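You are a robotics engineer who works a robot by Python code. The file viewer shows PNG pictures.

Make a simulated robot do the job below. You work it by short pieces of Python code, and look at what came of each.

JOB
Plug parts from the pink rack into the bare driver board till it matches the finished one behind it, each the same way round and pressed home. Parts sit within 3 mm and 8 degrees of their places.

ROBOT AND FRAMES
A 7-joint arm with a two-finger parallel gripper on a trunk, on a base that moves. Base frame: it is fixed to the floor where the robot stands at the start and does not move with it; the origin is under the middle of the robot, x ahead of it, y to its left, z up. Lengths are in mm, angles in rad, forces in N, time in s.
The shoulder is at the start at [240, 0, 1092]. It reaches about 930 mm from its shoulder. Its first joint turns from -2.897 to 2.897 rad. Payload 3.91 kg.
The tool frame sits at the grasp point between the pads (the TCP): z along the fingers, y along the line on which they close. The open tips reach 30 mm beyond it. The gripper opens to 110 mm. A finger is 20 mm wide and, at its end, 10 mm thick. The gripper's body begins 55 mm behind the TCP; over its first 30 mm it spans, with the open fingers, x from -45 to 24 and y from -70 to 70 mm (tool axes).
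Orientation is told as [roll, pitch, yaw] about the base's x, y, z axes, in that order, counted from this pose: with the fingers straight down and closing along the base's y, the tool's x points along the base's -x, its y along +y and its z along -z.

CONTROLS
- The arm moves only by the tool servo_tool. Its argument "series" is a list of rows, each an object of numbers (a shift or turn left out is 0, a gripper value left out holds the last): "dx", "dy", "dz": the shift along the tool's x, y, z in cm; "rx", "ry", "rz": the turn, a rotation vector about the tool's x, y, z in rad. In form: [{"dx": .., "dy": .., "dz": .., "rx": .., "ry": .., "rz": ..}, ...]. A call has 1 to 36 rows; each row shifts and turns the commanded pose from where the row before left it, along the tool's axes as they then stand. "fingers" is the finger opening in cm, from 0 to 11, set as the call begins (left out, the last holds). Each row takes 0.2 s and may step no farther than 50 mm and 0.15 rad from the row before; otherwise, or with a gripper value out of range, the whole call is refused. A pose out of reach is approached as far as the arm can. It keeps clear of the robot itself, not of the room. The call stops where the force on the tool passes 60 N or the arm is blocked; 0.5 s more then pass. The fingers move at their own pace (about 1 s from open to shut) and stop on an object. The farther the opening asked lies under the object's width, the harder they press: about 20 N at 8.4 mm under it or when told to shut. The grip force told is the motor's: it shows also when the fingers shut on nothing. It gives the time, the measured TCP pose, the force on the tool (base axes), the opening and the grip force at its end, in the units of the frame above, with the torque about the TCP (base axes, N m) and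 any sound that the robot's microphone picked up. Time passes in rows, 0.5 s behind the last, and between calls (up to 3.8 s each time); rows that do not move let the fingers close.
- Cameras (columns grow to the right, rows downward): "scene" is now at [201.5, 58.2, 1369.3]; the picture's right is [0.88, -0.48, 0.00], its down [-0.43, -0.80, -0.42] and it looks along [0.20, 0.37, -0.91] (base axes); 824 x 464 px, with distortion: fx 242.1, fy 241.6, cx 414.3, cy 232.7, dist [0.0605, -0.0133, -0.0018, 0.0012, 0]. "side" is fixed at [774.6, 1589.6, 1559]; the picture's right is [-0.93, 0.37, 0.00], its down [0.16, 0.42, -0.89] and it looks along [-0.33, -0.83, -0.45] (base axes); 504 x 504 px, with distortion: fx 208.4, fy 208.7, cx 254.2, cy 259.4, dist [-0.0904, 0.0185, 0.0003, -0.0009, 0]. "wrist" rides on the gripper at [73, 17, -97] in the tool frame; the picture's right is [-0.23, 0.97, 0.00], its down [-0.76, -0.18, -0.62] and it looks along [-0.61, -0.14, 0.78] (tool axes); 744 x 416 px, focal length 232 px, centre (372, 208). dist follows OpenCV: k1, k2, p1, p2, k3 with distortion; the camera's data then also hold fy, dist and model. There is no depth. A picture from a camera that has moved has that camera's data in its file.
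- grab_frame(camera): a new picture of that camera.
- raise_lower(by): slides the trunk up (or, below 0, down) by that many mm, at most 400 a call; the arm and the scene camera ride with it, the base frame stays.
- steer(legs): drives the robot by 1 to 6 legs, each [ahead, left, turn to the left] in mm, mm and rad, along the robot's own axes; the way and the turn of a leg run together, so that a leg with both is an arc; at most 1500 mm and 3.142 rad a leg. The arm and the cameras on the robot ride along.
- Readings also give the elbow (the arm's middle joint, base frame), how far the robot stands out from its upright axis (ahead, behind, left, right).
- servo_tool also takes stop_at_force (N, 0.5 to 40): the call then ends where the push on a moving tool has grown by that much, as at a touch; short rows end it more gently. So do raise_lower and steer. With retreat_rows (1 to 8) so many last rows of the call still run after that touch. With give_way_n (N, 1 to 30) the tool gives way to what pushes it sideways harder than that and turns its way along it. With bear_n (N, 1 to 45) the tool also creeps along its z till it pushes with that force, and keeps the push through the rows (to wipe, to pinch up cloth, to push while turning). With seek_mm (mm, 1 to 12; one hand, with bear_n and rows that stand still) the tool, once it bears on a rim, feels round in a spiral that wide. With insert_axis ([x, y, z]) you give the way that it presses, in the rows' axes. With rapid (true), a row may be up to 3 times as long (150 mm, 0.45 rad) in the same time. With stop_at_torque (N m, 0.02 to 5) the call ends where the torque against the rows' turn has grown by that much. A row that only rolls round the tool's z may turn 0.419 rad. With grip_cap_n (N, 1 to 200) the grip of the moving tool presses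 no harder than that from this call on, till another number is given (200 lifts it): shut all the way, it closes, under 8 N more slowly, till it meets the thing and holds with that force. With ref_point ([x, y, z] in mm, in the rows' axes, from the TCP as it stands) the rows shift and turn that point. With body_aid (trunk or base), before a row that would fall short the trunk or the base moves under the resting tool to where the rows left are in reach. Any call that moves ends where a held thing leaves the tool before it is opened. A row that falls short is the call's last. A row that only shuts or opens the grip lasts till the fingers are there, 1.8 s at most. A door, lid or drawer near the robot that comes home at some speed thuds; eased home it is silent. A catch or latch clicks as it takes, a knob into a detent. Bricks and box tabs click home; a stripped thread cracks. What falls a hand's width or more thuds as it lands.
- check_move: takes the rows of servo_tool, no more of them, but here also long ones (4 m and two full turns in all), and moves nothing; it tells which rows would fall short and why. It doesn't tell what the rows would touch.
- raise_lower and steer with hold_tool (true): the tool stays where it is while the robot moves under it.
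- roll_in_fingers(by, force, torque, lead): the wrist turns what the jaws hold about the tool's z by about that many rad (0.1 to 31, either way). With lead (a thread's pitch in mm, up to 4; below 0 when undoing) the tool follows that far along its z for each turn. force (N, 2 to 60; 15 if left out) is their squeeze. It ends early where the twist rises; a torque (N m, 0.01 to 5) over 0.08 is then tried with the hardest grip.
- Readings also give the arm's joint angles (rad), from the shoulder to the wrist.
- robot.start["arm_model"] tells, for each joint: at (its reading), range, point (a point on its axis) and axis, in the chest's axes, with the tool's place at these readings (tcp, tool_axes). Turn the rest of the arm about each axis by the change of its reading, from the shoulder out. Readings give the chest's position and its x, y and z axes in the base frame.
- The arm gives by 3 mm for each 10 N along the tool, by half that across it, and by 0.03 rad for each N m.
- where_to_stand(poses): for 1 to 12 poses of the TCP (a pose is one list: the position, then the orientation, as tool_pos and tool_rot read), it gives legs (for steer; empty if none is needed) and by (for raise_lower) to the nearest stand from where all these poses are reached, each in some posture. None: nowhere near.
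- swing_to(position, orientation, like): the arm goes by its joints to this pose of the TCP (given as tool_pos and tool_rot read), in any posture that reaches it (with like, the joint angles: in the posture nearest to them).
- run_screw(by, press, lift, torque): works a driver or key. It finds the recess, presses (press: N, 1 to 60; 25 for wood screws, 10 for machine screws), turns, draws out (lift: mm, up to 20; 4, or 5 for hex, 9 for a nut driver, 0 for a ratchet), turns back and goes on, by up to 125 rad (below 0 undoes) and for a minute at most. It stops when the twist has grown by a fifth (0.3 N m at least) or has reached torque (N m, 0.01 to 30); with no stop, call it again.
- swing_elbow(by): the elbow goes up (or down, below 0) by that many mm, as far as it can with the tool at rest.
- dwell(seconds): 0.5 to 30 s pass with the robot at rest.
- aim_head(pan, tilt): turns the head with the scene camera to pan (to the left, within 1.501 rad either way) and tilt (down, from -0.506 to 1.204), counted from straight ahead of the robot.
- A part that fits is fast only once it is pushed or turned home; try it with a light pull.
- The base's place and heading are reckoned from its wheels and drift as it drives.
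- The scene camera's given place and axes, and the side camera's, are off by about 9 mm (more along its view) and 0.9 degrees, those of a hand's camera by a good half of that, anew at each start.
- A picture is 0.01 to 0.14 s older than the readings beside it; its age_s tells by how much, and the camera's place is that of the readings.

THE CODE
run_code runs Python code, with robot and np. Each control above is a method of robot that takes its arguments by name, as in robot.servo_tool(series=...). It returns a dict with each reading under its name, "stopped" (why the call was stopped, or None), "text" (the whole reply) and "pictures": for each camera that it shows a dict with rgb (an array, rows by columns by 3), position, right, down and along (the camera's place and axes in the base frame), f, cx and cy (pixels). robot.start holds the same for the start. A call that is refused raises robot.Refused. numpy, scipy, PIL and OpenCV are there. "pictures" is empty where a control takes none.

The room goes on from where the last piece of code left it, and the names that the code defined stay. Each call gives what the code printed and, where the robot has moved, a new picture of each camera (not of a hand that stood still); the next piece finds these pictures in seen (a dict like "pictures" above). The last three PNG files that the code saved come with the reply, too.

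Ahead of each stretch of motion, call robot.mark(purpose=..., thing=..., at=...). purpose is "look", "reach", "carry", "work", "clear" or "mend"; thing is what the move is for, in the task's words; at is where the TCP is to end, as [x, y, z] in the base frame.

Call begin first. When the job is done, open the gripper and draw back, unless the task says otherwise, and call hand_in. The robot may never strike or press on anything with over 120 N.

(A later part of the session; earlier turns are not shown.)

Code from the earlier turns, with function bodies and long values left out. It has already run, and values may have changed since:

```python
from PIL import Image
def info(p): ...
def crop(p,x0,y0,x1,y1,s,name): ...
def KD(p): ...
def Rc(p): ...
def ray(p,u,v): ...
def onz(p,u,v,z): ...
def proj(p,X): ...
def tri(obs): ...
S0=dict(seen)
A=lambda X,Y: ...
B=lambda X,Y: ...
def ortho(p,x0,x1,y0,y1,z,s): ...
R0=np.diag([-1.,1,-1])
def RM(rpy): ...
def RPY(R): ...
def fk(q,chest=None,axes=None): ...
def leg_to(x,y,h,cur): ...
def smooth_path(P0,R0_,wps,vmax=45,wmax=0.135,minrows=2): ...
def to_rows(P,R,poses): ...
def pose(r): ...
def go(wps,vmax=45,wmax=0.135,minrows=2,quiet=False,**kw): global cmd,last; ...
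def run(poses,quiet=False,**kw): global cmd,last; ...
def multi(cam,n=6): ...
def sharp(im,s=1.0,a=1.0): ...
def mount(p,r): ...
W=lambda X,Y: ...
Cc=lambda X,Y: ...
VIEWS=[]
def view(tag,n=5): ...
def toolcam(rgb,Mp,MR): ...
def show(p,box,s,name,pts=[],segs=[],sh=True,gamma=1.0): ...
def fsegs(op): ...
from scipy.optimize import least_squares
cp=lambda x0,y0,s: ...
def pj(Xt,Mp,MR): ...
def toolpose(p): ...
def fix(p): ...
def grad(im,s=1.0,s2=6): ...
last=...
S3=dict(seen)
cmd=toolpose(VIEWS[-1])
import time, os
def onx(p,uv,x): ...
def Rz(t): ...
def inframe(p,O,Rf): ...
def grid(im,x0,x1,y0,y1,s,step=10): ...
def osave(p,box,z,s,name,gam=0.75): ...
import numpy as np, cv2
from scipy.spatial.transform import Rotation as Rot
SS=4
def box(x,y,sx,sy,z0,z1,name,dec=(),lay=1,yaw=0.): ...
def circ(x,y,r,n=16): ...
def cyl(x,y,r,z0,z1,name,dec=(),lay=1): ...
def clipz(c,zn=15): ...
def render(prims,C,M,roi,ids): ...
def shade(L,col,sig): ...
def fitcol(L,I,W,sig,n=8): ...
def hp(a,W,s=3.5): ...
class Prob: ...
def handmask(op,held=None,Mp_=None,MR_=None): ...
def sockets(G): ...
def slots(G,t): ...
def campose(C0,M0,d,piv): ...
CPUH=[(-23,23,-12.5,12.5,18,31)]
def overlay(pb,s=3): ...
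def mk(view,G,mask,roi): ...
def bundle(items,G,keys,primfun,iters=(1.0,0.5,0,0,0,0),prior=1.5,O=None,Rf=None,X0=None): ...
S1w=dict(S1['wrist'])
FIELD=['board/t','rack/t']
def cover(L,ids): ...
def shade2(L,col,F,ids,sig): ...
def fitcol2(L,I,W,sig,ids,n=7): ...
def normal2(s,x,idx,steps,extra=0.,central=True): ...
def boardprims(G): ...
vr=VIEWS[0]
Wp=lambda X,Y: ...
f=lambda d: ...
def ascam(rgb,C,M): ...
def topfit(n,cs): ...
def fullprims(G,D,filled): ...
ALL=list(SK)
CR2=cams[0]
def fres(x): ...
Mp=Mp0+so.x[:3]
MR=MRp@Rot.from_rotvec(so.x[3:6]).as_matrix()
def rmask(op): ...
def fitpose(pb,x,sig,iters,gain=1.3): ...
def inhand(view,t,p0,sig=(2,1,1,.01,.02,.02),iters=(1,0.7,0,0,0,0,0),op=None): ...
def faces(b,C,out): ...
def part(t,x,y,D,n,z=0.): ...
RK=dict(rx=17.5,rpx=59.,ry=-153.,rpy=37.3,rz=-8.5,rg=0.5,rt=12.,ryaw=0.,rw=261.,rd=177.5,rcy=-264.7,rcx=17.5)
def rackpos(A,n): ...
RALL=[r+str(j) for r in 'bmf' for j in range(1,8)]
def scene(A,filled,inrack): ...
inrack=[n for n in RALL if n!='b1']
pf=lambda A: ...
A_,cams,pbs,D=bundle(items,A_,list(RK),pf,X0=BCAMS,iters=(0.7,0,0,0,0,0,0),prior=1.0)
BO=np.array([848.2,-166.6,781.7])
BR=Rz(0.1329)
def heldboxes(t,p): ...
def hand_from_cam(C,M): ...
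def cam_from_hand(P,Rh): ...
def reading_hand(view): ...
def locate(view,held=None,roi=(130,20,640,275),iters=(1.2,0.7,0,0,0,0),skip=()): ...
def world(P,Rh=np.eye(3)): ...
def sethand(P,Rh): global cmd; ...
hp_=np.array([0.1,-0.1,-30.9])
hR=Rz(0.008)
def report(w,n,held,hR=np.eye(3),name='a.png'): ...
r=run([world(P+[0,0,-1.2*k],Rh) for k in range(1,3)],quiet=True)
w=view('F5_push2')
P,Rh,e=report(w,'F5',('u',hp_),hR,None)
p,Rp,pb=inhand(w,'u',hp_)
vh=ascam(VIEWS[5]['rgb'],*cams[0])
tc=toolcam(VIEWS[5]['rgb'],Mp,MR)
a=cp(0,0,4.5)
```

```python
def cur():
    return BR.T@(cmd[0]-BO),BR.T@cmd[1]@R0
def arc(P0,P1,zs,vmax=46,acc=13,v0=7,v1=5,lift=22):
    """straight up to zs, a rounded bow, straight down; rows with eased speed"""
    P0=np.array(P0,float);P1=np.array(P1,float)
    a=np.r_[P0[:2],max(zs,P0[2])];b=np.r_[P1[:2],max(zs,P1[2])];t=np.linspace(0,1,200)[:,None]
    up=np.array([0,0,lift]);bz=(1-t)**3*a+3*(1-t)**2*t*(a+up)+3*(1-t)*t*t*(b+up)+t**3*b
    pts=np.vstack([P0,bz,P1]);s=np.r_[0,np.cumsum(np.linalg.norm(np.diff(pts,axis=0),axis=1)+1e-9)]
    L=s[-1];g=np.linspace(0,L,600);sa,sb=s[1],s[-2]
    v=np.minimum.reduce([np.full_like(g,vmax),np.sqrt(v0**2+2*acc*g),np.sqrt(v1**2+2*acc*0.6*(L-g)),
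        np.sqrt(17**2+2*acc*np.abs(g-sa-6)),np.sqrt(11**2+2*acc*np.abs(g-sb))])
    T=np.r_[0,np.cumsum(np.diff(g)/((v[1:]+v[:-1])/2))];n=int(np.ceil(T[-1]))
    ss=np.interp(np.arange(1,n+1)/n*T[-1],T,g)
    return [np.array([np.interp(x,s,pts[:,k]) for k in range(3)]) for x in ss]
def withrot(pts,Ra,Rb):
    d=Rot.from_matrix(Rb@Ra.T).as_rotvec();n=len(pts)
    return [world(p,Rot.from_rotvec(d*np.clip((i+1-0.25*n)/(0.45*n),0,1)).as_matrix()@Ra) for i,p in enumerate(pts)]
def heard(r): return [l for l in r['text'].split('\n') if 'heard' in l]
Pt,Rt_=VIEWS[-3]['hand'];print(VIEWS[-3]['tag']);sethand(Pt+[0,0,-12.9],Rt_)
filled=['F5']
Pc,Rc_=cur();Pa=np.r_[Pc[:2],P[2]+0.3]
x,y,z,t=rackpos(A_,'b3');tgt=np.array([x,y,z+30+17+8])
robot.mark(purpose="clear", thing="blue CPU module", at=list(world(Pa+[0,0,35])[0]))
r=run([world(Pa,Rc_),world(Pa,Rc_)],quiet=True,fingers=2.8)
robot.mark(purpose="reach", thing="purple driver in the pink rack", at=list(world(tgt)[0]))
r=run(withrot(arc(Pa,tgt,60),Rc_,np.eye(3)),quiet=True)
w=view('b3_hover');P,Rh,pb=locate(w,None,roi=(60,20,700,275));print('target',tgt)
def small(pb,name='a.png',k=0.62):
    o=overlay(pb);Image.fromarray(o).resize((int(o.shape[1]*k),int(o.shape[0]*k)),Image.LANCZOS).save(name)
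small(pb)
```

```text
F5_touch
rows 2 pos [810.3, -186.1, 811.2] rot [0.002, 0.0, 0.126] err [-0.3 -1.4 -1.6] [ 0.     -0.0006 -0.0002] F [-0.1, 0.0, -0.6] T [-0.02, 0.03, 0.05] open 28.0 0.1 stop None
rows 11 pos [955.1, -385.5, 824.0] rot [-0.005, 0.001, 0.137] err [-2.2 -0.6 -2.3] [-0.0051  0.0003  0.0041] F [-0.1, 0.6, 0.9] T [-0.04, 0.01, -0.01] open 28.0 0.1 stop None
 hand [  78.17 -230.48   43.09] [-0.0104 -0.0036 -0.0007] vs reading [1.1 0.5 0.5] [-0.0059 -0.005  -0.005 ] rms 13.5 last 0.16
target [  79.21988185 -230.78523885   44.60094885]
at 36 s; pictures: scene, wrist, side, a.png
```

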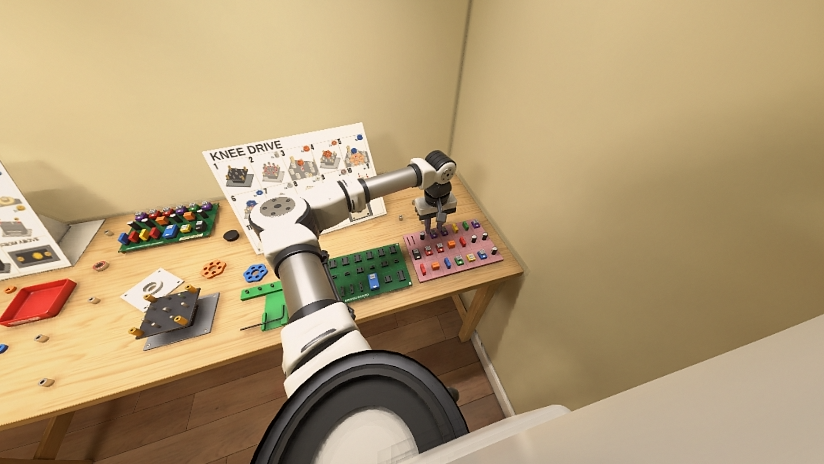

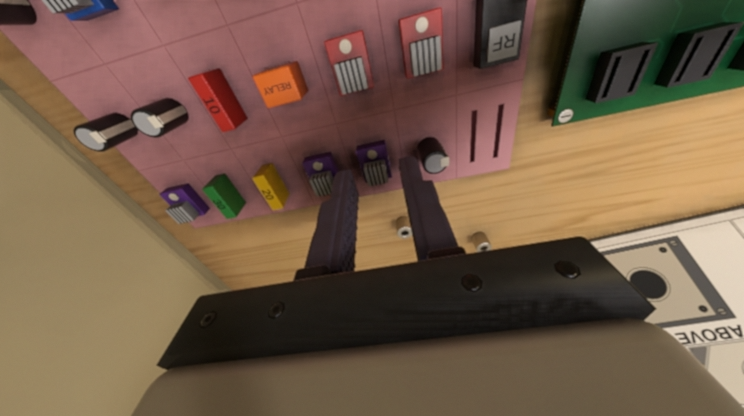

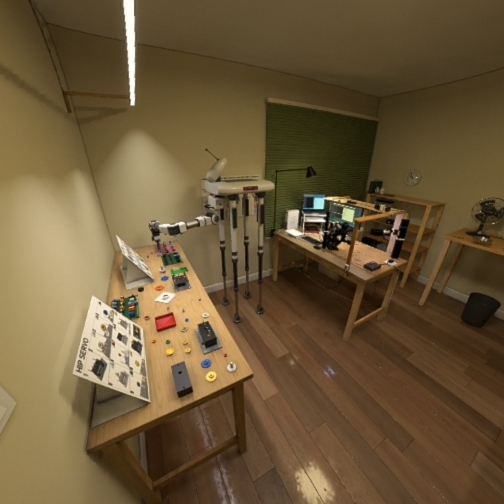

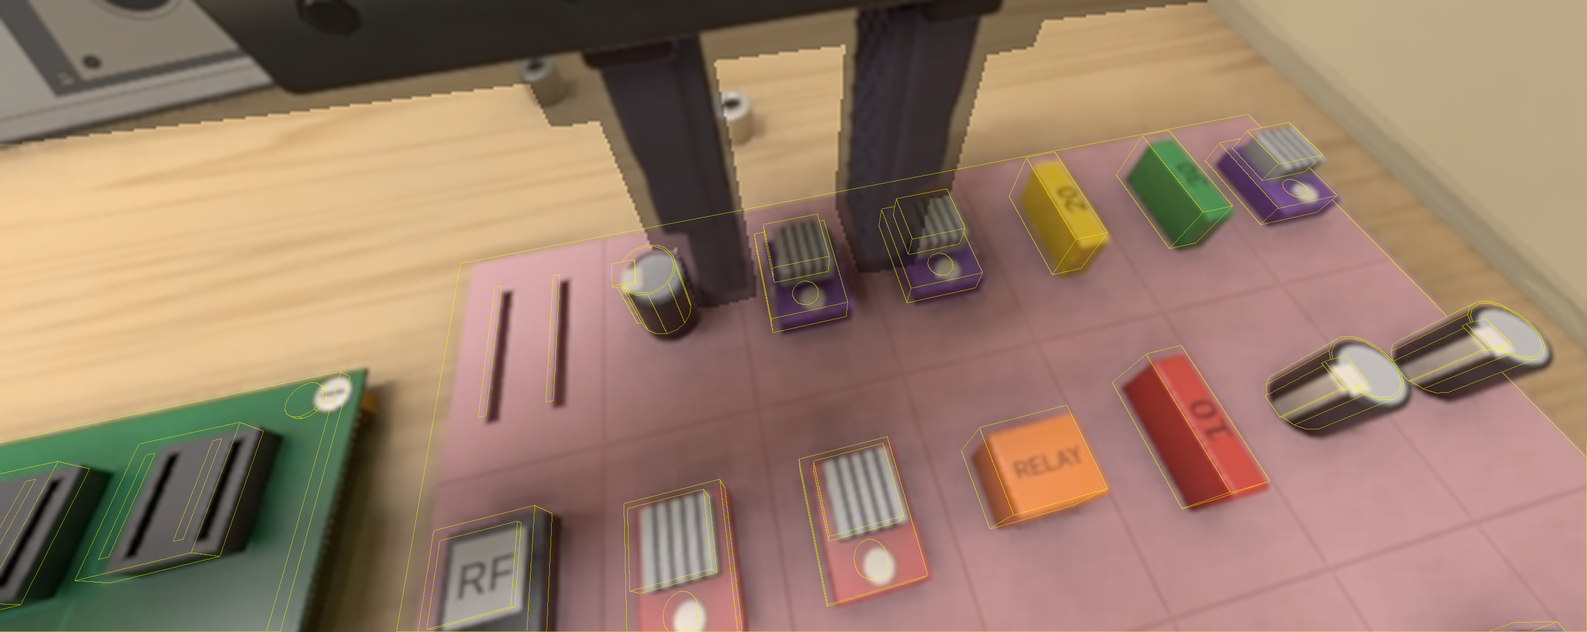

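```python
wb=VIEWS[-1]
P0,Rh0=reading_hand(wb);print(P0);C0,M0=cam_from_hand(P0,Rh0)
m=handmask(28);mb=m.copy();mb[:,:535]=0
prs=scene(A_,filled,inrack)
obj=np.array([[A_['bx']+A_['sx'],A_['by']-A_['sy'],-5.8],[A_['bx']+A_['bd']/2,A_['by']-A_['bw']/2,-7.1]]);uv=np.array([[566,116],[552.3,125]])
f=lambda d:np.r_[(pj(obj,*campose(C0,M0,d,P0))-uv).ravel()/.5,d[:3]/2,d[3:]/.002]
so=least_squares(f,np.zeros(6));print(so.x.round(3),so.fun.round(1))
pb=Prob(wb['rgb'],mb,(530,3,741,160),lambda x:(prs,*campose(C0,M0,x,P0)))
x=fitpose(pb,so.x,(2,2,2,.002,.002,.002),(1,0.7,0,0,0,0));print(x.round(4),pb.rms)
Cb=campose(C0,M0,x,P0);vb=ascam(wb['rgb'],*Cb);vh=ascam(VIEWS[5]['rgb'],*cams[0]);a=cp(0,0,4.5)
for n,p,q in [('RF tab',(1273,789),None),('slotL front',(1395,912),(501,105)),('slotL back',(1434,994),(495.5,157)),('slotR front',(1347,922),(473.5,111)),('slotR back',(1391,1001),(472.5,162)),('dot m2',(1167,832),(421.5,24)),('dot m3',(1051,859),(345,46)),('dot b3',(1159,1003),(373,155)),('dot b7',(771,1083),(174,196))]:
    if q: print(n,*tri([(vh,*a(*p)),(vb,*q)]))
```

```text
[  77.05757099 -230.93556761   42.62148217]
[ 2.880e-01  3.202e+00  3.518e+00  1.000e-03 -0.000e+00  0.000e+00] [ 0.1 -1.8  0.1  2.   0.1  1.6  1.8  0.3 -0.   0. ]
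[ 2.1031e+00  6.0017e+00 -1.0720e+00  6.0000e-04  2.7000e-03 -5.2000e-03] 7.4809417724609375
slotL front [  59.76898861 -144.85471887   -9.08084982] [array([-0.1, -0.1]), array([0.1, 0.3])]
slotL back [  93.87361959 -145.31574767   -7.49641109] [array([-0.1, -0.3]), array([0.2, 0.7])]
slotR front [  59.32025585 -160.94486252   -8.43896322] [array([-0.1, -0.1]), array([0.1, 0.2])]
slotR back [  93.68947356 -160.60614606   -7.45232343] [array([-0. , -0.1]), array([0.1, 0.2])]
dot m2 [   9.83735113 -189.81924231    2.90833949] [array([0.4, 0.4]), array([-0.9, -1.5])]
dot m3 [   9.54934752 -225.96467296    4.08639123] [array([0.7, 0.4]), array([-1.6, -1.8])]
dot b3 [  65.76638928 -224.92933342    6.30214644] [array([0.2, 0.3]), array([-0.4, -0.7])]
dot b7 [  59.72174498 -356.40678034   15.09361402] [array([ 1.8, -0. ]), array([-4.2, -0.4])]
at 36 s; pictures: none, as the robot has not moved
```

```python
def rackonly(A,inr):
    return [b for b in scene(A,[],inr) if b['name'].startswith('r')]
def maskboard(view,C,M,m):
    c=np.array([[x,y,z] for x in(-85,88) for y in(-120,120) for z in(-23,25)],float);c=(c-C)@M.T
    c=c[c[:,2]>10];m=m.copy();cv2.fillConvexPoly(m,cv2.convexHull(np.round(c[:,:2]/c[:,2:]*232+[372,208]).astype(np.int32)),0);return m
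vs_=[VIEWS[5],VIEWS[6],VIEWS[8],wb];X0=[cams[0],cams[1],VIEWS[8]['cam'],wb['cam']]
rois=[(70,95,335,262),(3,125,320,310),(3,145,310,335),(3,3,560,240)]
its=[(v,maskboard(v,*x0,handmask(v['r']['opening'])),ro) for v,x0,ro in zip(vs_,X0,rois)]
inr=list(inrack)
t=time.time();A2,cams2,pbs,D=bundle(its,A_,['rpx','rpy','rg','rw','rd','rcx','rcy','rt'],lambda A:rackonly(A,inr),X0=X0,iters=(1,1,0.7,0.7,0,0,0,0,0,0),prior=1.5);print(time.time()-t)
print({k:round(float(A2[k]),2) for k in RK});print(D.round(4))
for v,c in zip(vs_,cams2):
    P,Rh=hand_from_cam(*c);P0,Rh0=reading_hand(v);print(v['tag'],(P-P0).round(1),Rot.from_matrix(Rh@Rh0.T).as_rotvec().round(4))
small(pbs[3],k=0.75)
```

```text
1 [4.8, 6.1, 7.1, 10.3] 1.6
1 [4.7, 5.9, 6.5, 9.5] 1.06
0.7 [5.3, 6.6, 7.2, 9.6] 0.74
0.7 [5.3, 6.6, 7.2, 9.0] 0.89
0 [6.3, 7.7, 8.3, 10.0] 0.58
0 [6.2, 7.7, 8.2, 9.8] 0.36
0 [6.3, 7.7, 8.2, 9.7] 0.24
0 [6.3, 7.7, 8.1, 9.8] 0.41
0 [6.3, 7.6, 8.2, 9.9] 0.31
0 [6.2, 7.6, 8.1, 10.0] 0.3
33.823976278305054
{'rx': 19.47, 'rpx': 60.44, 'ry': -155.27, 'rpy': 38.44, 'rz': -10.59, 'rg': -0.0, 'rt': 8.37, 'ryaw': 0.04, 'rw': 270.56, 'rd': 180.25, 'rcy': -270.47, 'rcx': 18.65}
[[-1.7866e+00  1.7486e+00  3.5621e+00 -1.0000e-03  4.4000e-03 -6.0000e-04]
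 [-1.6848e+00  2.1128e+00  1.9946e+00 -1.6000e-03  6.2000e-03 -8.0000e-04]
 [-1.8873e+00  1.9016e+00  1.2397e+00 -3.5000e-03  5.1000e-03 -2.0000e-04]
 [ 6.7210e-01  3.0390e-01  9.8340e-01 -8.4000e-03  4.1000e-03  9.0000e-04]]
board_high [-1.4  2.3  3.5] [-0.0032  0.0019 -0.0003]
board_mid [0.2 2.2 3.4] [-0.0024  0.0046 -0.0008]
F5_touch [-1.3  1.   3.2] [-0.0037  0.0044 -0.0007]
b3_hover [2.2 1.2 3.1] [-0.0143 -0.0009 -0.0041]
at 36 s; pictures: a.png
```

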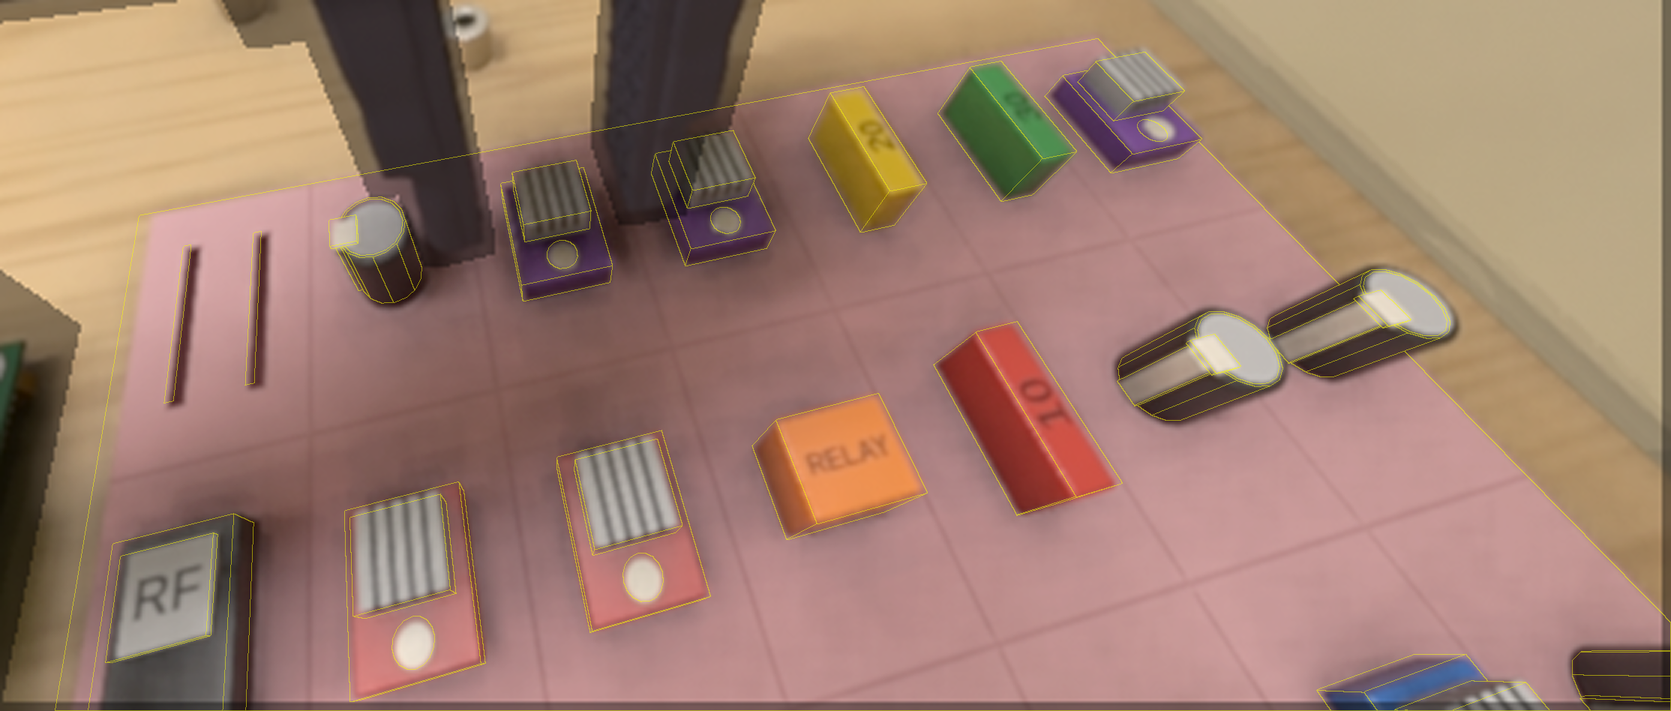

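```python
from scipy.ndimage import map_coordinates
def edgepts(rgb,p,q,n=40,hw=5,ridge=False,ch=None):
    p=np.array(p,float);q=np.array(q,float);d=(q-p)/np.linalg.norm(q-p);nr=np.array([-d[1],d[0]]);s=np.arange(-hw,hw+.01,0.1);out=[]
    im=cv2.GaussianBlur(rgb.astype(np.float32),(0,0),0.7)
    for t in np.linspace(0,1,n):
        c=p+t*(q-p);pr=0
        for a in(-2,-1,0,1,2):
            xy=c+a*d+s[:,None]*nr;pr=pr+np.stack([map_coordinates(im[...,k],[xy[:,1],xy[:,0]],order=3,prefilter=False,mode='nearest') for k in range(3)],-1)
        g=np.linalg.norm(np.gradient(pr,axis=0),axis=1) if not ridge else np.gradient(np.gradient(pr.sum(1)))
        g[:3]=0;g[-3:]=0;i=g.argmax();out.append(c+s[i]*nr)
    return np.array(out)
def straight(pts):
    c=pts.mean(0);U,S,Vt=np.linalg.svd(pts-c);t=(pts-c)@Vt[0];e=(pts-c)@Vt[1];co=np.polyfit(t/np.abs(t).max(),e,2);print('sag %.2f px, noise %.2f'%(co[0],np.std(e-np.polyval(co,t/np.abs(t).max()))))
straight(edgepts(VIEWS[6]['rgb'],(5,120.5),(400,3),hw=5))
straight(edgepts(VIEWS[5]['rgb'],(25,127),(420,3),hw=5))
straight(edgepts(VIEWS[6]['rgb'],(245,128),(555,49),hw=4))
straight(edgepts(S1w['rgb'],(20,132),(470,2),hw=5))
g=wb['rgb'].astype(np.float32);g=np.clip(128+6*(g.mean(2)-cv2.GaussianBlur(g.mean(2),(0,0),4)),0,255).astype(np.uint8)
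crop(g,0,0,560,240,3,'a.png')
```

```text
sag -0.96 px, noise 0.61
sag 0.10 px, noise 0.49
sag 1.19 px, noise 1.78
sag -1.16 px, noise 0.19
at 36 s; pictures: a.png
```

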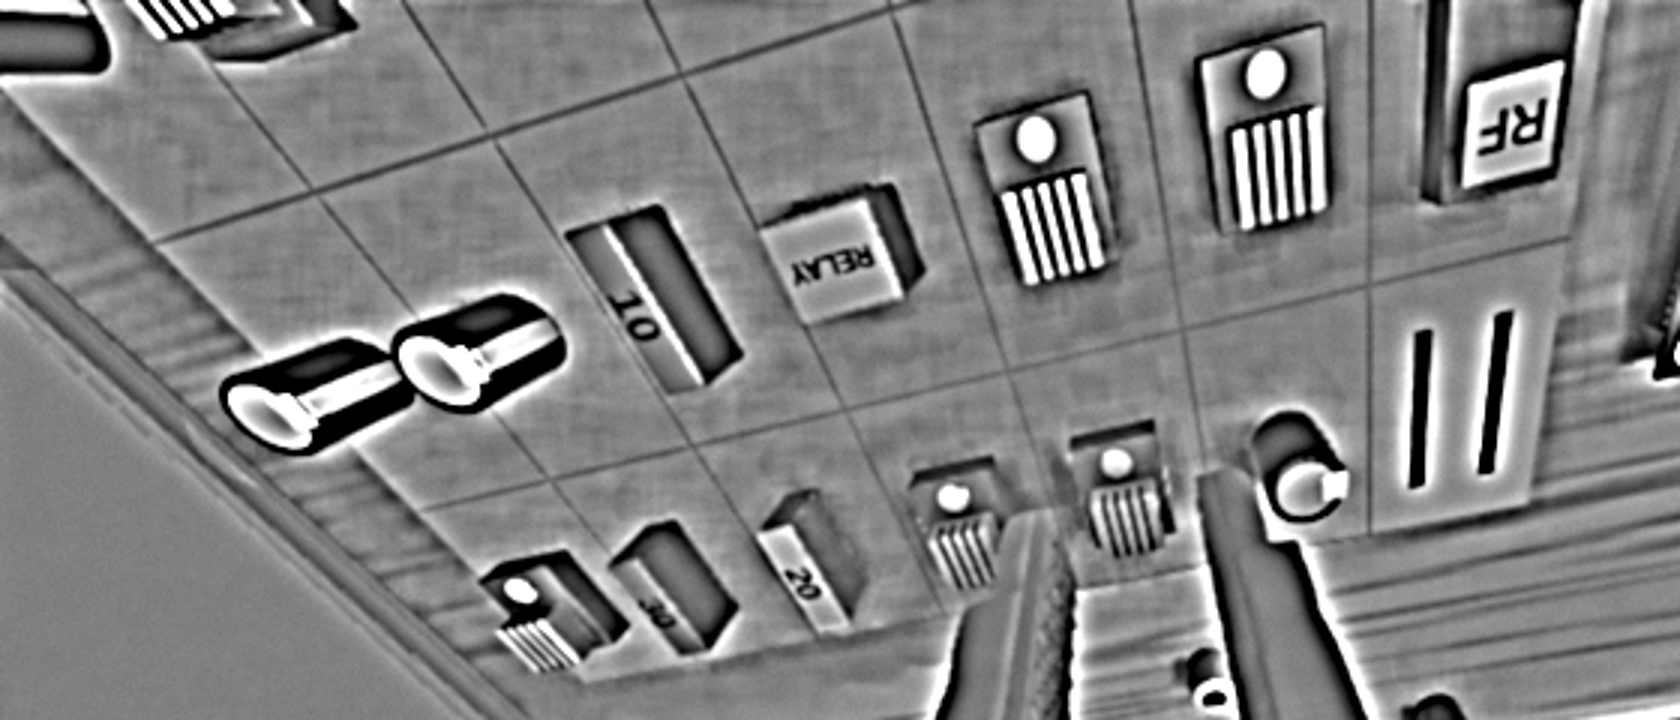

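```python
a=cp(0,0,3)
GP=[(-.5,7,158,243),(-.5,6,314,191),(-.5,5,489,134),(-.5,4,681,73),(-.5,3,890,7),(.5,7,418,512),(.5,6,552,480),(.5,5,694,446),(.5,4,846,409),(.5,3,1008,371),(.5,2,1182,330),(.5,1,1369,286),(.5,0,1570,239),(1.5,7,582,683),(1.5,1,1368,534),(1.5,0,1527,507)]
uv=np.array([a(g[2],g[3]) for g in GP]);P0,Rh0=reading_hand(wb);C0,M0=cam_from_hand(P0,Rh0)
def f(x,usek,usef):
    obj=np.array([[19.5+g[0]*x[6],-155.3-(g[1]-.5)*38,-10.6] for g in GP]);C,M=campose(C0,M0,x,P0);c=(obj-C)@M.T;n=c[:,:2]/c[:,2:]
    n=n*(1+usek*x[7]*(n**2).sum(1,keepdims=True));return np.r_[(n*(232+usef*x[8])+[372,208]-uv).ravel(),x[7]*1e-3,x[8]*1e-4]
for uk,uf in((0,0),(1,0),(0,1),(1,1)):
    so=least_squares(f,np.r_[np.zeros(6),60,0,0],args=(uk,uf));print(uk,uf,so.x.round(4),so.fun.std().round(2))
for v,p,q in [(S1w,(20,132),(470,2)),(VIEWS[5],(25,127),(420,3)),(VIEWS[6],(5,120.5),(400,3)),(VIEWS[8],(5,122),(400,3))]:
    pts=edgepts(v['rgb'],p,q,n=20,hw=9);c=pts.mean(0);U,S,Vt=np.linalg.svd(pts-c);print(((pts-c)@Vt[1]).round(1))
```

```text
0 0 [ 2.21150e+00  1.58910e+00  3.31380e+00 -3.60000e-03 -1.40000e-03
 -1.90000e-03  6.01387e+01  0.00000e+00  0.00000e+00] 0.43
1 0 [ 2.10920e+00  1.31250e+00  3.15140e+00 -9.00000e-04 -7.50000e-03
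 -0.00000e+00  6.02605e+01 -4.70000e-03  0.00000e+00] 0.39
0 1 [ 4.50770e+00  1.11840e+00  2.96900e-01 -2.20000e-03  7.00000e-03
 -5.00000e-04  5.96304e+01  0.00000e+00 -5.35810e+00] 0.42
1 1 [ 2.8286e+00  1.1873e+00  2.2431e+00 -7.0000e-04 -4.6000e-03  3.0000e-04
  6.0094e+01 -4.3000e-03 -1.6468e+00] 0.39
[-1.  -0.3 -0.2 -0.1  0.   0.   0.1  0.1  0.2  0.6  0.6  0.6  0.7  0.4
  0.1 -0.  -0.2 -0.4 -0.1 -1.1]
[ 0.8 -0.1 -0.3 -0.4 -0.3 -0.4 -0.   0.4  0.6  0.5  0.5  0.1 -0.5 -0.5
 -0.4 -0.5 -0.3 -0.5 -0.4  1.8]
[ 0.  -0.1 -0.   0.1  0.1 -0.2 -0.4 -0.6 -0.4 -0.1 -0.  -0.1  0.7  0.7
  0.7  0.8  0.9  0.9  0.7 -3.6]
[-0.2 -0.3 -0.4 -0.2  0.2  0.4  0.4  0.5  0.4  0.5  0.4  0.1 -0.7 -0.5
 -0.4 -0.4 -0.5 -0.3 -0.4  1.5]
at 36 s; pictures: none, as the robot has not moved
```

```python
src3=r'''
import scipy.sparse as sp
def polys(prims,C):
    out=[]
    for b in sorted(prims,key=lambda b:(b['lay'],-np.hypot(*(b['c']-C[:2])))): faces(b,C,out)
    seen={};res={}
    for name,P in out:
        k=seen.get(name,0);seen[name]=k+1;res[(name,k)]=P
    return res
def normal3(s,x,idx,steps,extra=0.,central=True):
    pr,C,M=s.fun(x);L=render(pr,C,M,s.roi,s.ids);x0,y0,x1,y1=s.roi;Hh,Ww=s.W.shape
    col,F=fitcol2(L,s.I,s.W,s.sig,s.ids);m=shade2(L,col,F,s.ids,s.sig);s.m=m;s.L=L;s.col=col
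    PL=polys(pr,C);keys=[k for k in PL if k[0] in s.ids]
    V=np.vstack([PL[k] for k in keys]);cnt=np.array([len(PL[k]) for k in keys]);off=np.r_[0,np.cumsum(cnt)[:-1]]
    pid=np.repeat(np.arange(len(keys)),cnt);i0=np.arange(len(V));i1=off[pid]+(i0-off[pid]+1)%cnt[pid]
    lab=np.array([s.ids[k[0]] for k in keys])[pid];cen=np.array([PL[k].mean(0) for k in keys])[pid]
    ln=np.linalg.norm(V[i1]-V[i0],axis=1);ns=np.maximum(1,np.ceil(ln/0.55)).astype(int)
    e=np.repeat(np.arange(len(V)),ns);t=((np.arange(len(e))-np.repeat(np.r_[0,np.cumsum(ns)[:-1]],ns)+.5)/ns[e])[:,None]
    def pr_(X,C,M):
        c=(X-C)@M.T;return c[:,:2]/np.maximum(c[:,2:],1e-3)*232+[372-x0,208-y0],c[:,2]
    X=V[i0[e]]*(1-t)+V[i1[e]]*t;p,z=pr_(X,C,M)
    ok=(z>16)&(p[:,0]>1)&(p[:,1]>1)&(p[:,0]<Ww-2)&(p[:,1]<Hh-2);e,t,X,p=e[ok],t[ok],X[ok],p[ok]
    d=pr_(X+(V[i1[e]]-V[i0[e]])/ns[e][:,None]*0.1,C,M)[0]-p;ds=np.linalg.norm(d,axis=1)*10+1e-9;nr=np.c_[-d[:,1],d[:,0]]*10/ds[:,None]
    inw=pr_(X+(cen[e]-X)*1e-3,C,M)[0]-p;nr*=-np.sign((inw*nr).sum(1))[:,None]
    def lk(q):
        q=np.round((q+.5)*SS-.5).astype(int);return L[q[:,1],q[:,0]]
    li,lo=lk(p-0.16*nr),lk(p+0.45*nr);ok=(li==lab[e])&(lo!=lab[e]);e,t,X,p,ds,nr,li,lo=[a[ok] for a in(e,t,X,p,ds,nr,li,lo)]
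    pi=np.round(p).astype(int)
    def cl(l):
        c=col[l].copy()
        for k,i in enumerate([0]+[s.ids.get(n,-1) for n in FIELD]):
            w=l==i;c[w]=F[k][pi[w,1],pi[w,0]]
        return c
    # an edge shared by two faces is met twice
    kk=lambda A:(np.round(A*50).astype(np.int64)@np.array([1000003**2%(2**40),1000003,1]))
    mid=kk((V[i0]+V[i1])/2+0.00123);u,inv,c2=np.unique(mid,return_inverse=True,return_counts=True)
    dc=(cl(li)-cl(lo))*(ds/np.minimum(c2[inv][e],2))[:,None]
    Dn=np.zeros((len(e),len(idx)))
    for j,i in enumerate(idx):
        xp=x.copy();h=steps[i]*0.02;xp[i]+=h;pr2,C2,M2=s.fun(xp);X2=X
        if i>=6:
            P2=polys(pr2,C);V2=np.vstack([P2.get(k,PL[k]) for k in keys]);X2=V2[i0[e]]*(1-t)+V2[i1[e]]*t
        Dn[:,j]=((pr_(X2,C2,M2)[0]-p)*nr).sum(1)/h
    Dn[np.abs(Dn*steps[idx])>15]=0
    fl=np.floor(p).astype(int);fr=p-fl
    S=sum(sp.csr_matrix(((fr[:,0] if a else 1-fr[:,0])*(fr[:,1] if b else 1-fr[:,1]),((fl[:,1]+b)*Ww+fl[:,0]+a,np.arange(len(e)))),shape=(Hh*Ww,len(e))) for a in(0,1) for b in(0,1))
    bl=(lambda a:cv2.GaussianBlur(a*s.W[...,None],(0,0),extra)) if extra else (lambda a:a)
    hs=4+2*extra;Wn=1/(cv2.GaussianBlur(s.W,(0,0),hs)[...,None]+1e-3)
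    hp_=lambda a:a-cv2.GaussianBlur(a*s.W[...,None],(0,0),hs)*Wn
    r=bl(hp_(s.I-m))
    E=cv2.GaussianBlur((S@np.abs(dc).sum(1)).reshape(Hh,Ww).astype(np.float32),(0,0),np.hypot(s.sig,extra))>1.5;E&=s.W>0
    Je=np.zeros((int(E.sum()),3,len(idx)),np.float32)
    for j in range(len(idx)):
        if Dn[:,j].any(): Je[...,j]=bl(hp_(cv2.GaussianBlur((S@(dc*Dn[:,j:j+1])).reshape(Hh,Ww,3).astype(np.float32),(0,0),np.sqrt(s.sig**2-0.08))))[E]
    rr=r[E];rn=np.linalg.norm(rr,axis=1);w=1/(1+(rn/16)**2)
    Jw=(Je*w[:,None,None]).reshape(-1,len(idx)).astype(float);Je=Je.reshape(-1,len(idx)).astype(float)
    s.rms=float(np.sqrt((rn**2).mean()/3));k=1/(15.**2*3)
    return k*Jw.T@Je,k*Jw.T@rr.ravel()
Prob.normal=normal3
'''
open('/workdir/eng.py','a').write(src3);exec(src3)
def scene(A,filled,inrack):
    P=fullprims(A,A,filled);dec=[];cx=A['rx'];cy=A['ry']-3*A['rpy'];a=A['ryaw']/200
    for i in(-.5,.5): dec.append((i*A['rpx'],0,0.6,7*A['rpy']-2))
    for j in range(6):
        for i in(-1,0,1): dec.append((i*A['rpx'],(j-2.5)*A['rpy'],A['rpx']-3,0.6))
    for n in RALL:
        x,y,z,t=rackpos(A,n)
        if n in inrack: P.append(part(t,x,y,A,'r'+n,z))
        else: dec+=[(('fmb'.index(n[0])-1)*A['rpx']+p,(4-int(n[1]))*A['rpy']+q,c,d) for p,q,c,d in slots(A,t)]
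    P.append(box(cx+3*A['rpy']*a,cy,3*A['rpx'],7*A['rpy'],A['rz']-A['rt'],A['rz'],'rack',dec,lay=-1,yaw=a))
    return P
A2=dict(A_);A2.update(rpx=60.,rpy=38.,rg=0.,rt=9.)
prs=[b for b in scene(A2,filled,inrack) if b['name'].startswith('r')]
P0,Rh0=reading_hand(wb);C0,M0=cam_from_hand(P0,Rh0)
pb=Prob(wb['rgb'],its[3][1],(3,3,560,240),lambda x:(prs,*campose(C0,M0,x,P0)));x=np.array([2,1.5,3,0,0,0.]);t=time.time()
for ex in(1,0.7,0,0,0,0):
    x=fitpose(pb,x,(5,5,5,.01,.01,.01),(ex,));print(x.round(4),round(pb.rms,2),round(time.time()-t,1))
small(pb,k=0.75)
```

```text
[ 2.0420e+00  1.3308e+00  3.2072e+00  8.0000e-04 -1.4000e-03 -8.0000e-04] 7.21 0.6
[ 2.0632e+00  1.2676e+00  3.2793e+00  1.1000e-03 -2.0000e-03 -1.2000e-03] 8.01 1.2
[ 2.0475e+00  1.2333e+00  3.3025e+00  1.4000e-03 -2.2000e-03 -1.0000e-03] 9.49 1.7
[ 2.0415e+00  1.2263e+00  3.3078e+00  1.5000e-03 -2.2000e-03 -1.0000e-03] 9.49 2.2
[ 2.0383e+00  1.2223e+00  3.3086e+00  1.5000e-03 -2.3000e-03 -9.0000e-04] 9.5 2.8
[ 2.0360e+00  1.2191e+00  3.3090e+00  1.6000e-03 -2.2000e-03 -8.0000e-04] 9.49 3.3
at 36 s; pictures: a.png
```

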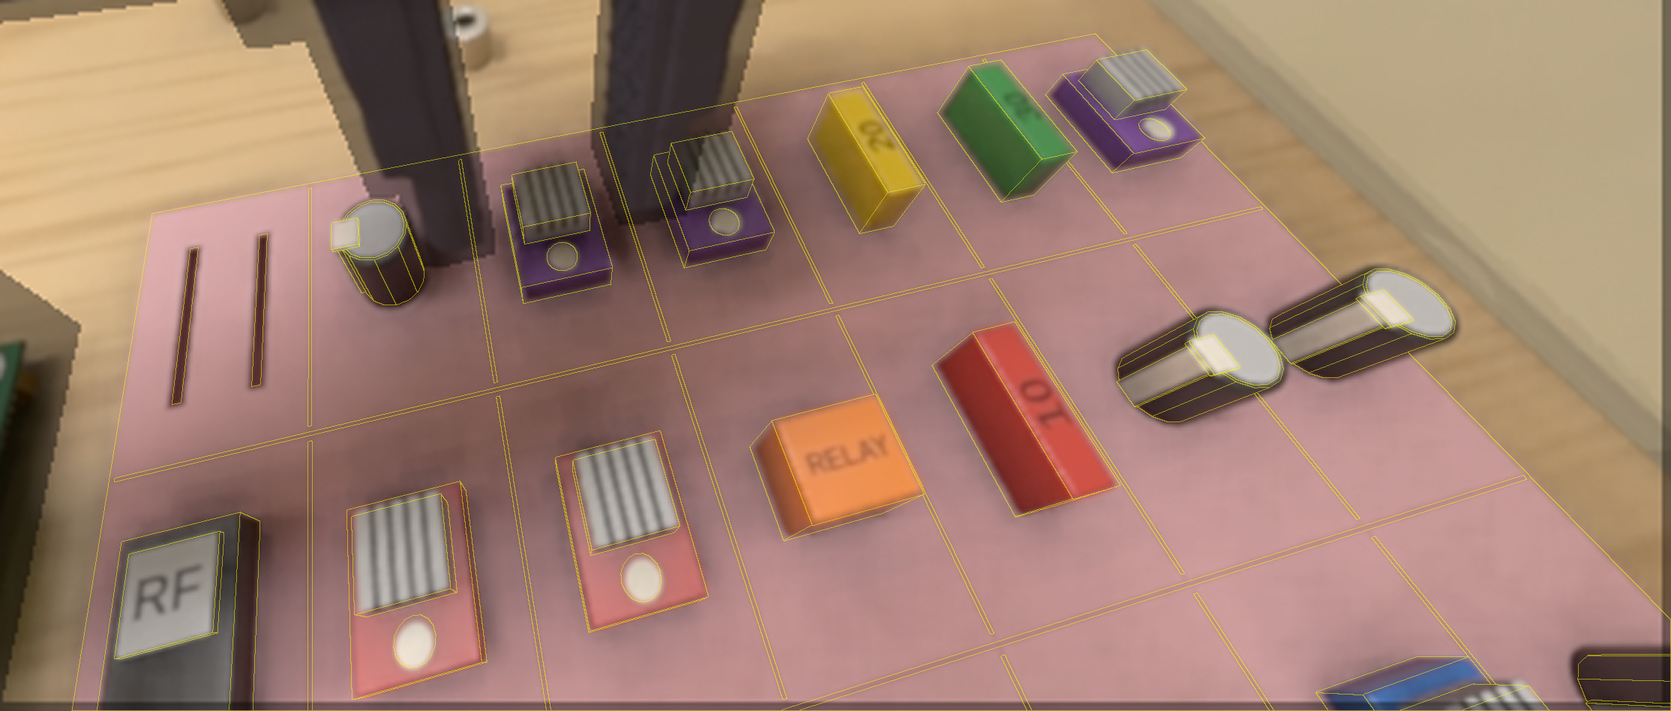

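```python
cb=campose(C0,M0,x,P0)
inr0=[n for n in RALL if n!='b1']
def pfun(fl,inr): return lambda A:scene(A,fl,inr)
items=[(VIEWS[5],handmask(22.9,CPUH),(70,28,525,262),pfun([],inr0)),(VIEWS[6],handmask(22.9,CPUH),(3,35,575,300),pfun([],inr0)),
 (VIEWS[8],handmask(22.9,heldboxes('u',hp_)),(3,50,615,320),pfun([],inr0)),(wb,handmask(28),(3,3,741,240),pfun(['F5'],inr0)),
 (S1w,handmask(110),(48,72,375,238),pfun([],inr0)),(vr,handmask(110),(200,4,580,222),lambda A:fullprims(A,A,ALL))]
X0=[cams[0],cams[1],VIEWS[8]['cam'],(cb[0]+[-0.5,0.5,0],cb[1]),cams[2],CR2]
t=time.time()
A3,cams3,pbs,D=bundle(items,A2,['rx','ry','rz','ryaw','pit','f1','fp','ycpu','yimu','yrf','xb','xf','bw','bd','sx','sy','bx'],None,X0=X0,iters=(1.5,1,0.7,0,0),prior=2.);print(time.time()-t)
keys=[k for k in A2 if k not in('xm','y0','rpx','rpy','rw','rd','rcx','rcy')]
A3,cams3,pbs,D=bundle(items,A3,keys,None,X0=cams3,iters=(0,0,0,0),prior=0.7);print(time.time()-t)
print({k:round(float(A3[k]),2) for k in A3})
for it,c in list(zip(items,cams3))[:4]:
    v=it[0];P,Rh=hand_from_cam(*c);P0,Rh0=reading_hand(v);print(v['tag'],(P-P0).round(1),Rot.from_matrix(Rh@Rh0.T).as_rotvec().round(4))
small(pbs[3],k=0.6)
```

```text
1.5 [4.2, 5.1, 6.1, 7.4, 3.6, 5.3] 1.3
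1 [5.0, 6.2, 7.0, 7.7, 4.5, 6.5] 0.48
0.7 [5.8, 7.1, 7.9, 8.4, 5.4, 7.5] 0.16
0 [7.1, 8.4, 9.1, 9.6, 6.9, 8.9] 0.09
0 [7.0, 8.4, 9.1, 9.6, 6.9, 8.9] 0.09
17.208001136779785
0 [7.0, 8.4, 9.1, 9.6, 6.8, 8.9] 0.9
0 [6.3, 7.3, 7.7, 8.6, 6.2, 8.8] 0.31
0 [6.1, 7.0, 7.5, 8.1, 6.0, 8.9] 0.21
0 [6.0, 6.9, 7.3, 7.9, 5.9, 9.1] 0.19
58.30184745788574
{'xb': 55.88, 'xm': 12.2, 'xf': -39.97, 'y0': 0.0, 'pit': 36.09, 'f1': 98.32, 'fp': 25.05, 'ycpu': -13.04, 'yimu': -53.08, 'yrf': -91.01, 'h': 7.78, 'bw': 228.1, 'bd': 155.17, 'bx': 3.42, 'by': 0.23, 'sx': 71.42, 'sy': 108.61, 'sr': 4.04, 'sh': 1.02, 'sw': 1.99, 'bt': 2.87, 'dL': 24.34, 'dW': 20.44, 'dS': 6.52, 'dl': 19.91, 'cL': 6.98, 'cW': 12.56, 'cl': 9.02, 'rL': 14.91, 'rW': 18.91, 'rS': 6.05, 'rl': 9.64, 'fL': 27.99, 'fW': 6.41, 'fS': 8.02, 'fl': 8.03, 'uL': 40.69, 'uW': 22.86, 'uS': 8.01, 'ul': 36.03, 'iL': 18.33, 'iW': 19.09, 'iS': 6.03, 'il': 14.21, 'qL': 30.36, 'qW': 19.36, 'qS': 6.02, 'ql': 25.93, 'DL': 25.13, 'DW': 19.3, 'DH': 8.43, 'Dkx': 3.97, 'DkL': 13.74, 'DkW': 14.74, 'DkH': 7.61, 'Ddx': -8.35, 'Ddr': 3.1, 'CR': 7.31, 'CH': 22.49, 'Ctr': 6.45, 'Csw': 6.02, 'Csy': 5.71, 'Csd': 4.67, 'RL': 15.43, 'RW': 19.76, 'RH': 18.91, 'FL': 27.9, 'FW': 8.74, 'FH': 17.81, 'UL': 43.56, 'UW': 23.94, 'UH': 9.09, 'Ukx': 12.12, 'UkL': 14.33, 'UkW': 14.32, 'UkH': 1.59, 'Utx': -19.71, 'UtL': 3.87, 'UtW': 8.38, 'IL': 21.65, 'IW': 20.17, 'IH': 9.33, 'Ikx': 0.99, 'IkL': 13.99, 'IkW': 14.52, 'IkH': 2.59, 'Itx': -8.8, 'ItL': 4.13, 'ItW': 8.61, 'QL': 32.59, 'QW': 19.01, 'QH': 9.59, 'Qkx': 7.25, 'QkL': 13.79, 'QkW': 14.57, 'QkH': 1.95, 'Qtx': -14.65, 'QtL': 3.92, 'QtW': 8.32, 'Cey': 7.99, 'Cew': 4.55, 'rx': 19.06, 'rpx': 60.0, 'ry': -156.09, 'rpy': 38.0, 'rz': -10.68, 'rg': 0.88, 'rt': 9.42, 'ryaw': -0.14, 'rw': 264.27, 'rd': 177.59, 'rcy': -268.02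, 'rcx': 18.65}
board_high [-1.5  0.   2.2] [ 0.     -0.0023 -0.0002]
board_mid [0.3 0.  2.6] [ 0.0001 -0.0028 -0.0005]
F5_touch [-0.8 -0.7  2.9] [-0.0013 -0.0027 -0.0012]
b3_hover [1.6 0.5 3.3] [ 0.0001 -0.0019 -0.0023]
at 36 s; pictures: a.png
```

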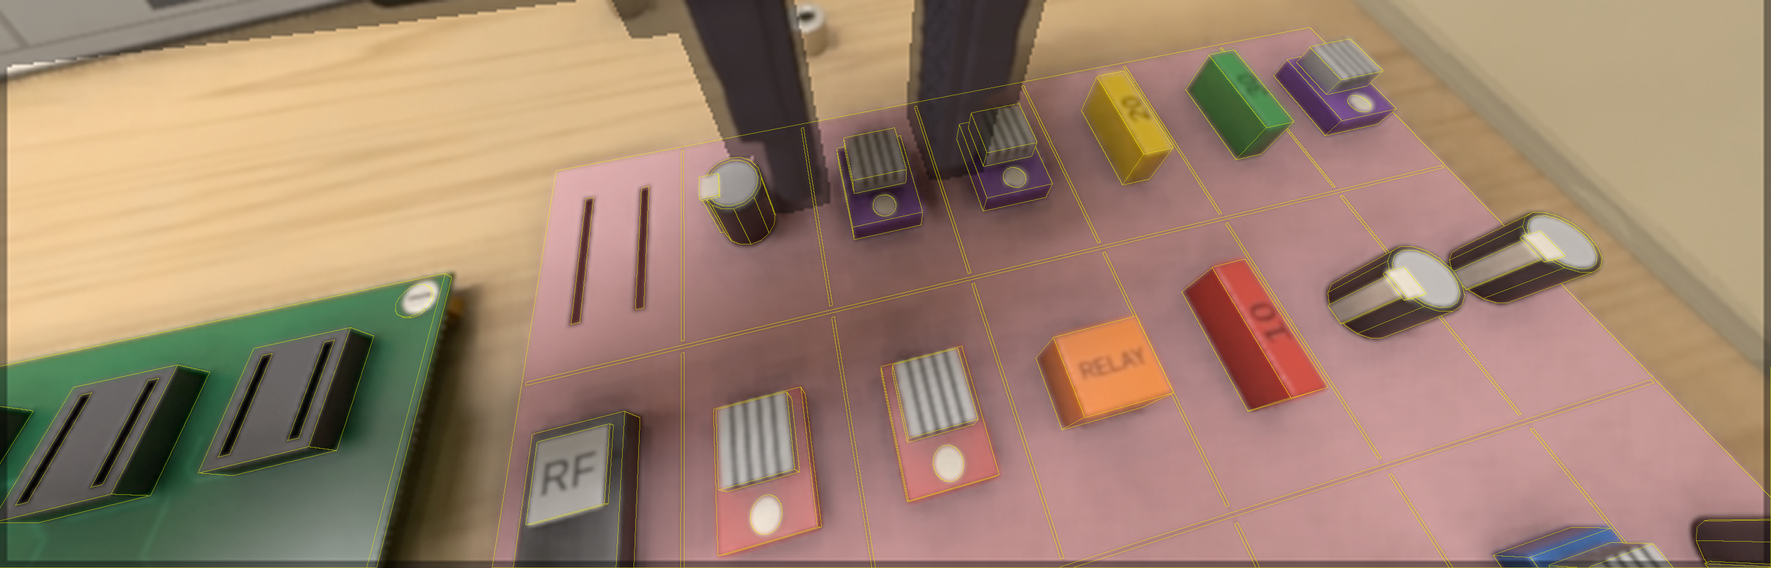

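```python
A_=dict(A3);A_.update(pit=36.,f1=98.1,fp=25.,ycpu=-13.,yimu=-53.,yrf=-91.,xb=56.,xm=12.1,xf=-39.95,sw=2.)
A_,cams3,pbs,D=bundle(items,A_,['rx','ry','rz','ryaw','rg','bw','bd','sx','sy','bx','by','h'],None,X0=cams3,iters=(0,0),prior=1.)
print({k:round(float(A_[k]),2) for k in ['rx','ry','rz','ryaw','rg','bw','bd','sx','sy','bx','by','h']})
PD=A_;SK=sockets(A_)
tipc=MR@(np.array([0,0,30.])-Mp);MR=MR@Rot.from_rotvec([0,0.0024,0]).as_matrix();Mp=np.array([0,0,30.])-MR.T@tipc
BR=Rz(0.134);dd=[]
for it,c in list(zip(items,cams3))[:4]:
    v=it[0];P,Rh=hand_from_cam(*c);P0,Rh0=reading_hand(v);dd.append(P-P0);print(v['tag'],(P-P0).round(1),Rot.from_matrix(Rh@Rh0.T).as_rotvec().round(4))
BO=BO-BR@np.mean(dd,0);print(BO,Mp)
ROI=(60,3,700,275)
def locate(view,held=None,roi=ROI,iters=(1.5,0.8,0,0)):
    P0,Rh0=reading_hand(view);C0,M0=cam_from_hand(P0,Rh0);piv=P0+[0,0,-35]
    prs=scene(A_,filled,inrack);mask=handmask(view['r']['opening'],heldboxes(*held) if held else None)
    pb=Prob(view['rgb'],mask,roi,lambda x:(prs,*campose(C0,M0,x,piv)));sg=(2,2,2,.003,.003,.003)
    x=fitpose(pb,np.zeros(6),sg,iters,1.1)
    for k in range(6):
        if np.abs(pb.laststep[:3]).max()<0.04: break
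        x=fitpose(pb,x,sg,(0.8,0) if k<2 else (0,),1.1)
    C,M=campose(C0,M0,x,piv);P,Rh=hand_from_cam(C,M)
    view.update(cam=(C,M),hand=(P,Rh),mask=mask,filled=list(filled),inrack=list(inrack),rms=pb.rms)
    print(' hand',P.round(2),Rot.from_matrix(Rh).as_rotvec().round(4),'vs reading',(P-P0).round(1),x[3:].round(4),'rms %.1f'%pb.rms,'last',np.abs(pb.laststep[:3]).max().round(2))
    return P,Rh,pb
# check on the seated CPU module
f0=filled;filled=[];w=[v for v in VIEWS if v['tag']=='F5_push2'][0];P,Rh,pb=locate(w,('u',hp_));filled=f0
p,Rp,pb=inhand(w,'u',hp_);print('seated CPU vs socket',(P+Rh@p-[*SK['F5'][:2],0]).round(2),p.round(2),Rot.from_matrix(Rp).as_rotvec().round(3))
P,Rh,pb=locate(wb)
print(rackpos(A_,'b3'))
```

```text
0 [6.1, 6.9, 7.3, 7.8, 5.8, 9.5] 0.29
0 [6.0, 6.9, 7.3, 7.7, 5.9, 9.3] 0.03
{'rx': 19.1, 'ry': -155.99, 'rz': -10.6, 'ryaw': -0.16, 'rg': 0.87, 'bw': 227.82, 'bd': 155.13, 'sx': 71.45, 'sy': 108.49, 'bx': 3.5, 'by': 0.15, 'h': 7.77}
board_high [-1.4  0.1  1.9] [-0.0006 -0.0009  0.0008]
board_mid [0.5 0.  2.4] [-0.0005 -0.0008  0.0004]
F5_touch [-0.6 -0.7  2.7] [-0.0018 -0.0004 -0.0004]
b3_hover [2.  0.7 3.4] [ 0.0001  0.0008 -0.0014]
[ 848.08145307 -166.61339015  779.10621054] [ 75.15536126  12.41766069 -94.58123525]
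 hand [-40.23 -12.65  31.71] [ 0.     -0.0011 -0.0075] vs reading [-0.5  0.3  0.1] [-0.0013 -0.001  -0.0005] rms 7.3 last 0.02
seated CPU vs socket [0.25 0.21 1.34] [  0.5   -0.13 -30.36] [-0.001 -0.015  0.014]
 hand [  78.74 -230.38   46.  ] [-0.0044  0.0021  0.0016] vs reading [1.8 0.6 0.8] [ 0.0001  0.0007 -0.0017] rms 7.7 last 0.03
(np.float64(79.04078493423407), np.float64(-232.0328119575745), np.float64(-9.733215927459435), 'd')
at 36 s; pictures: none, as the robot has not moved
```

```python
def descend(P0,Rh0,P1,Rh1,steps):
    """lateral and angle are taken up in the first rows; steps: fractions of the height"""
    d=Rot.from_matrix(Rh1@Rh0.T).as_rotvec();out=[]
    for i,f in enumerate(steps):
        g=min(1,(i+1)/1.5);out.append(world(np.r_[P0[:2]+g*(P1[:2]-P0[:2]),P0[2]+f*(P1[2]-P0[2])],Rot.from_rotvec(d*g).as_matrix()@Rh0))
    return out
sethand(P,Rh);x,y,z,t=rackpos(A_,'b3');tgt=np.array([x,y,20.7])
robot.mark(purpose="reach", thing="purple driver in the pink rack", at=list(world(tgt)[0]))
r=run(descend(P,Rh,tgt,np.eye(3),[.2,.55,.85,1]),quiet=True)
w=view('b3_at');P,Rh,pb=locate(w);print('target',tgt)
def zoom(w,name='a.png',s=5):
    im=(255*(sharp(w['rgb'])/255.)**0.75).astype(np.uint8)[::-1,::-1];crop(im,744-455,416-235,744-295,416-125,s,name)
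zoom(w)
```

```text
rows 4 pos [957.8, -386.5, 800.3] rot [-0.005, 0.0, 0.135] err [ 0.4 -0.5  0.5] [-0.005  -0.0007  0.001 ] F [0.7, 0.3, 2.8] T [0.07, -0.03, 0.01] open 28.0 0.0 stop None
 hand [  80.11 -231.41   21.14] [-0.0046  0.0012 -0.0001] vs reading [ 1.4  1.4 -0.2] [-0.0006  0.0006 -0.001 ] rms 10.1 last 0.07
target [  79.04078493 -232.03281196   20.7       ]
at 37 s; pictures: scene, wrist, side, a.png
```

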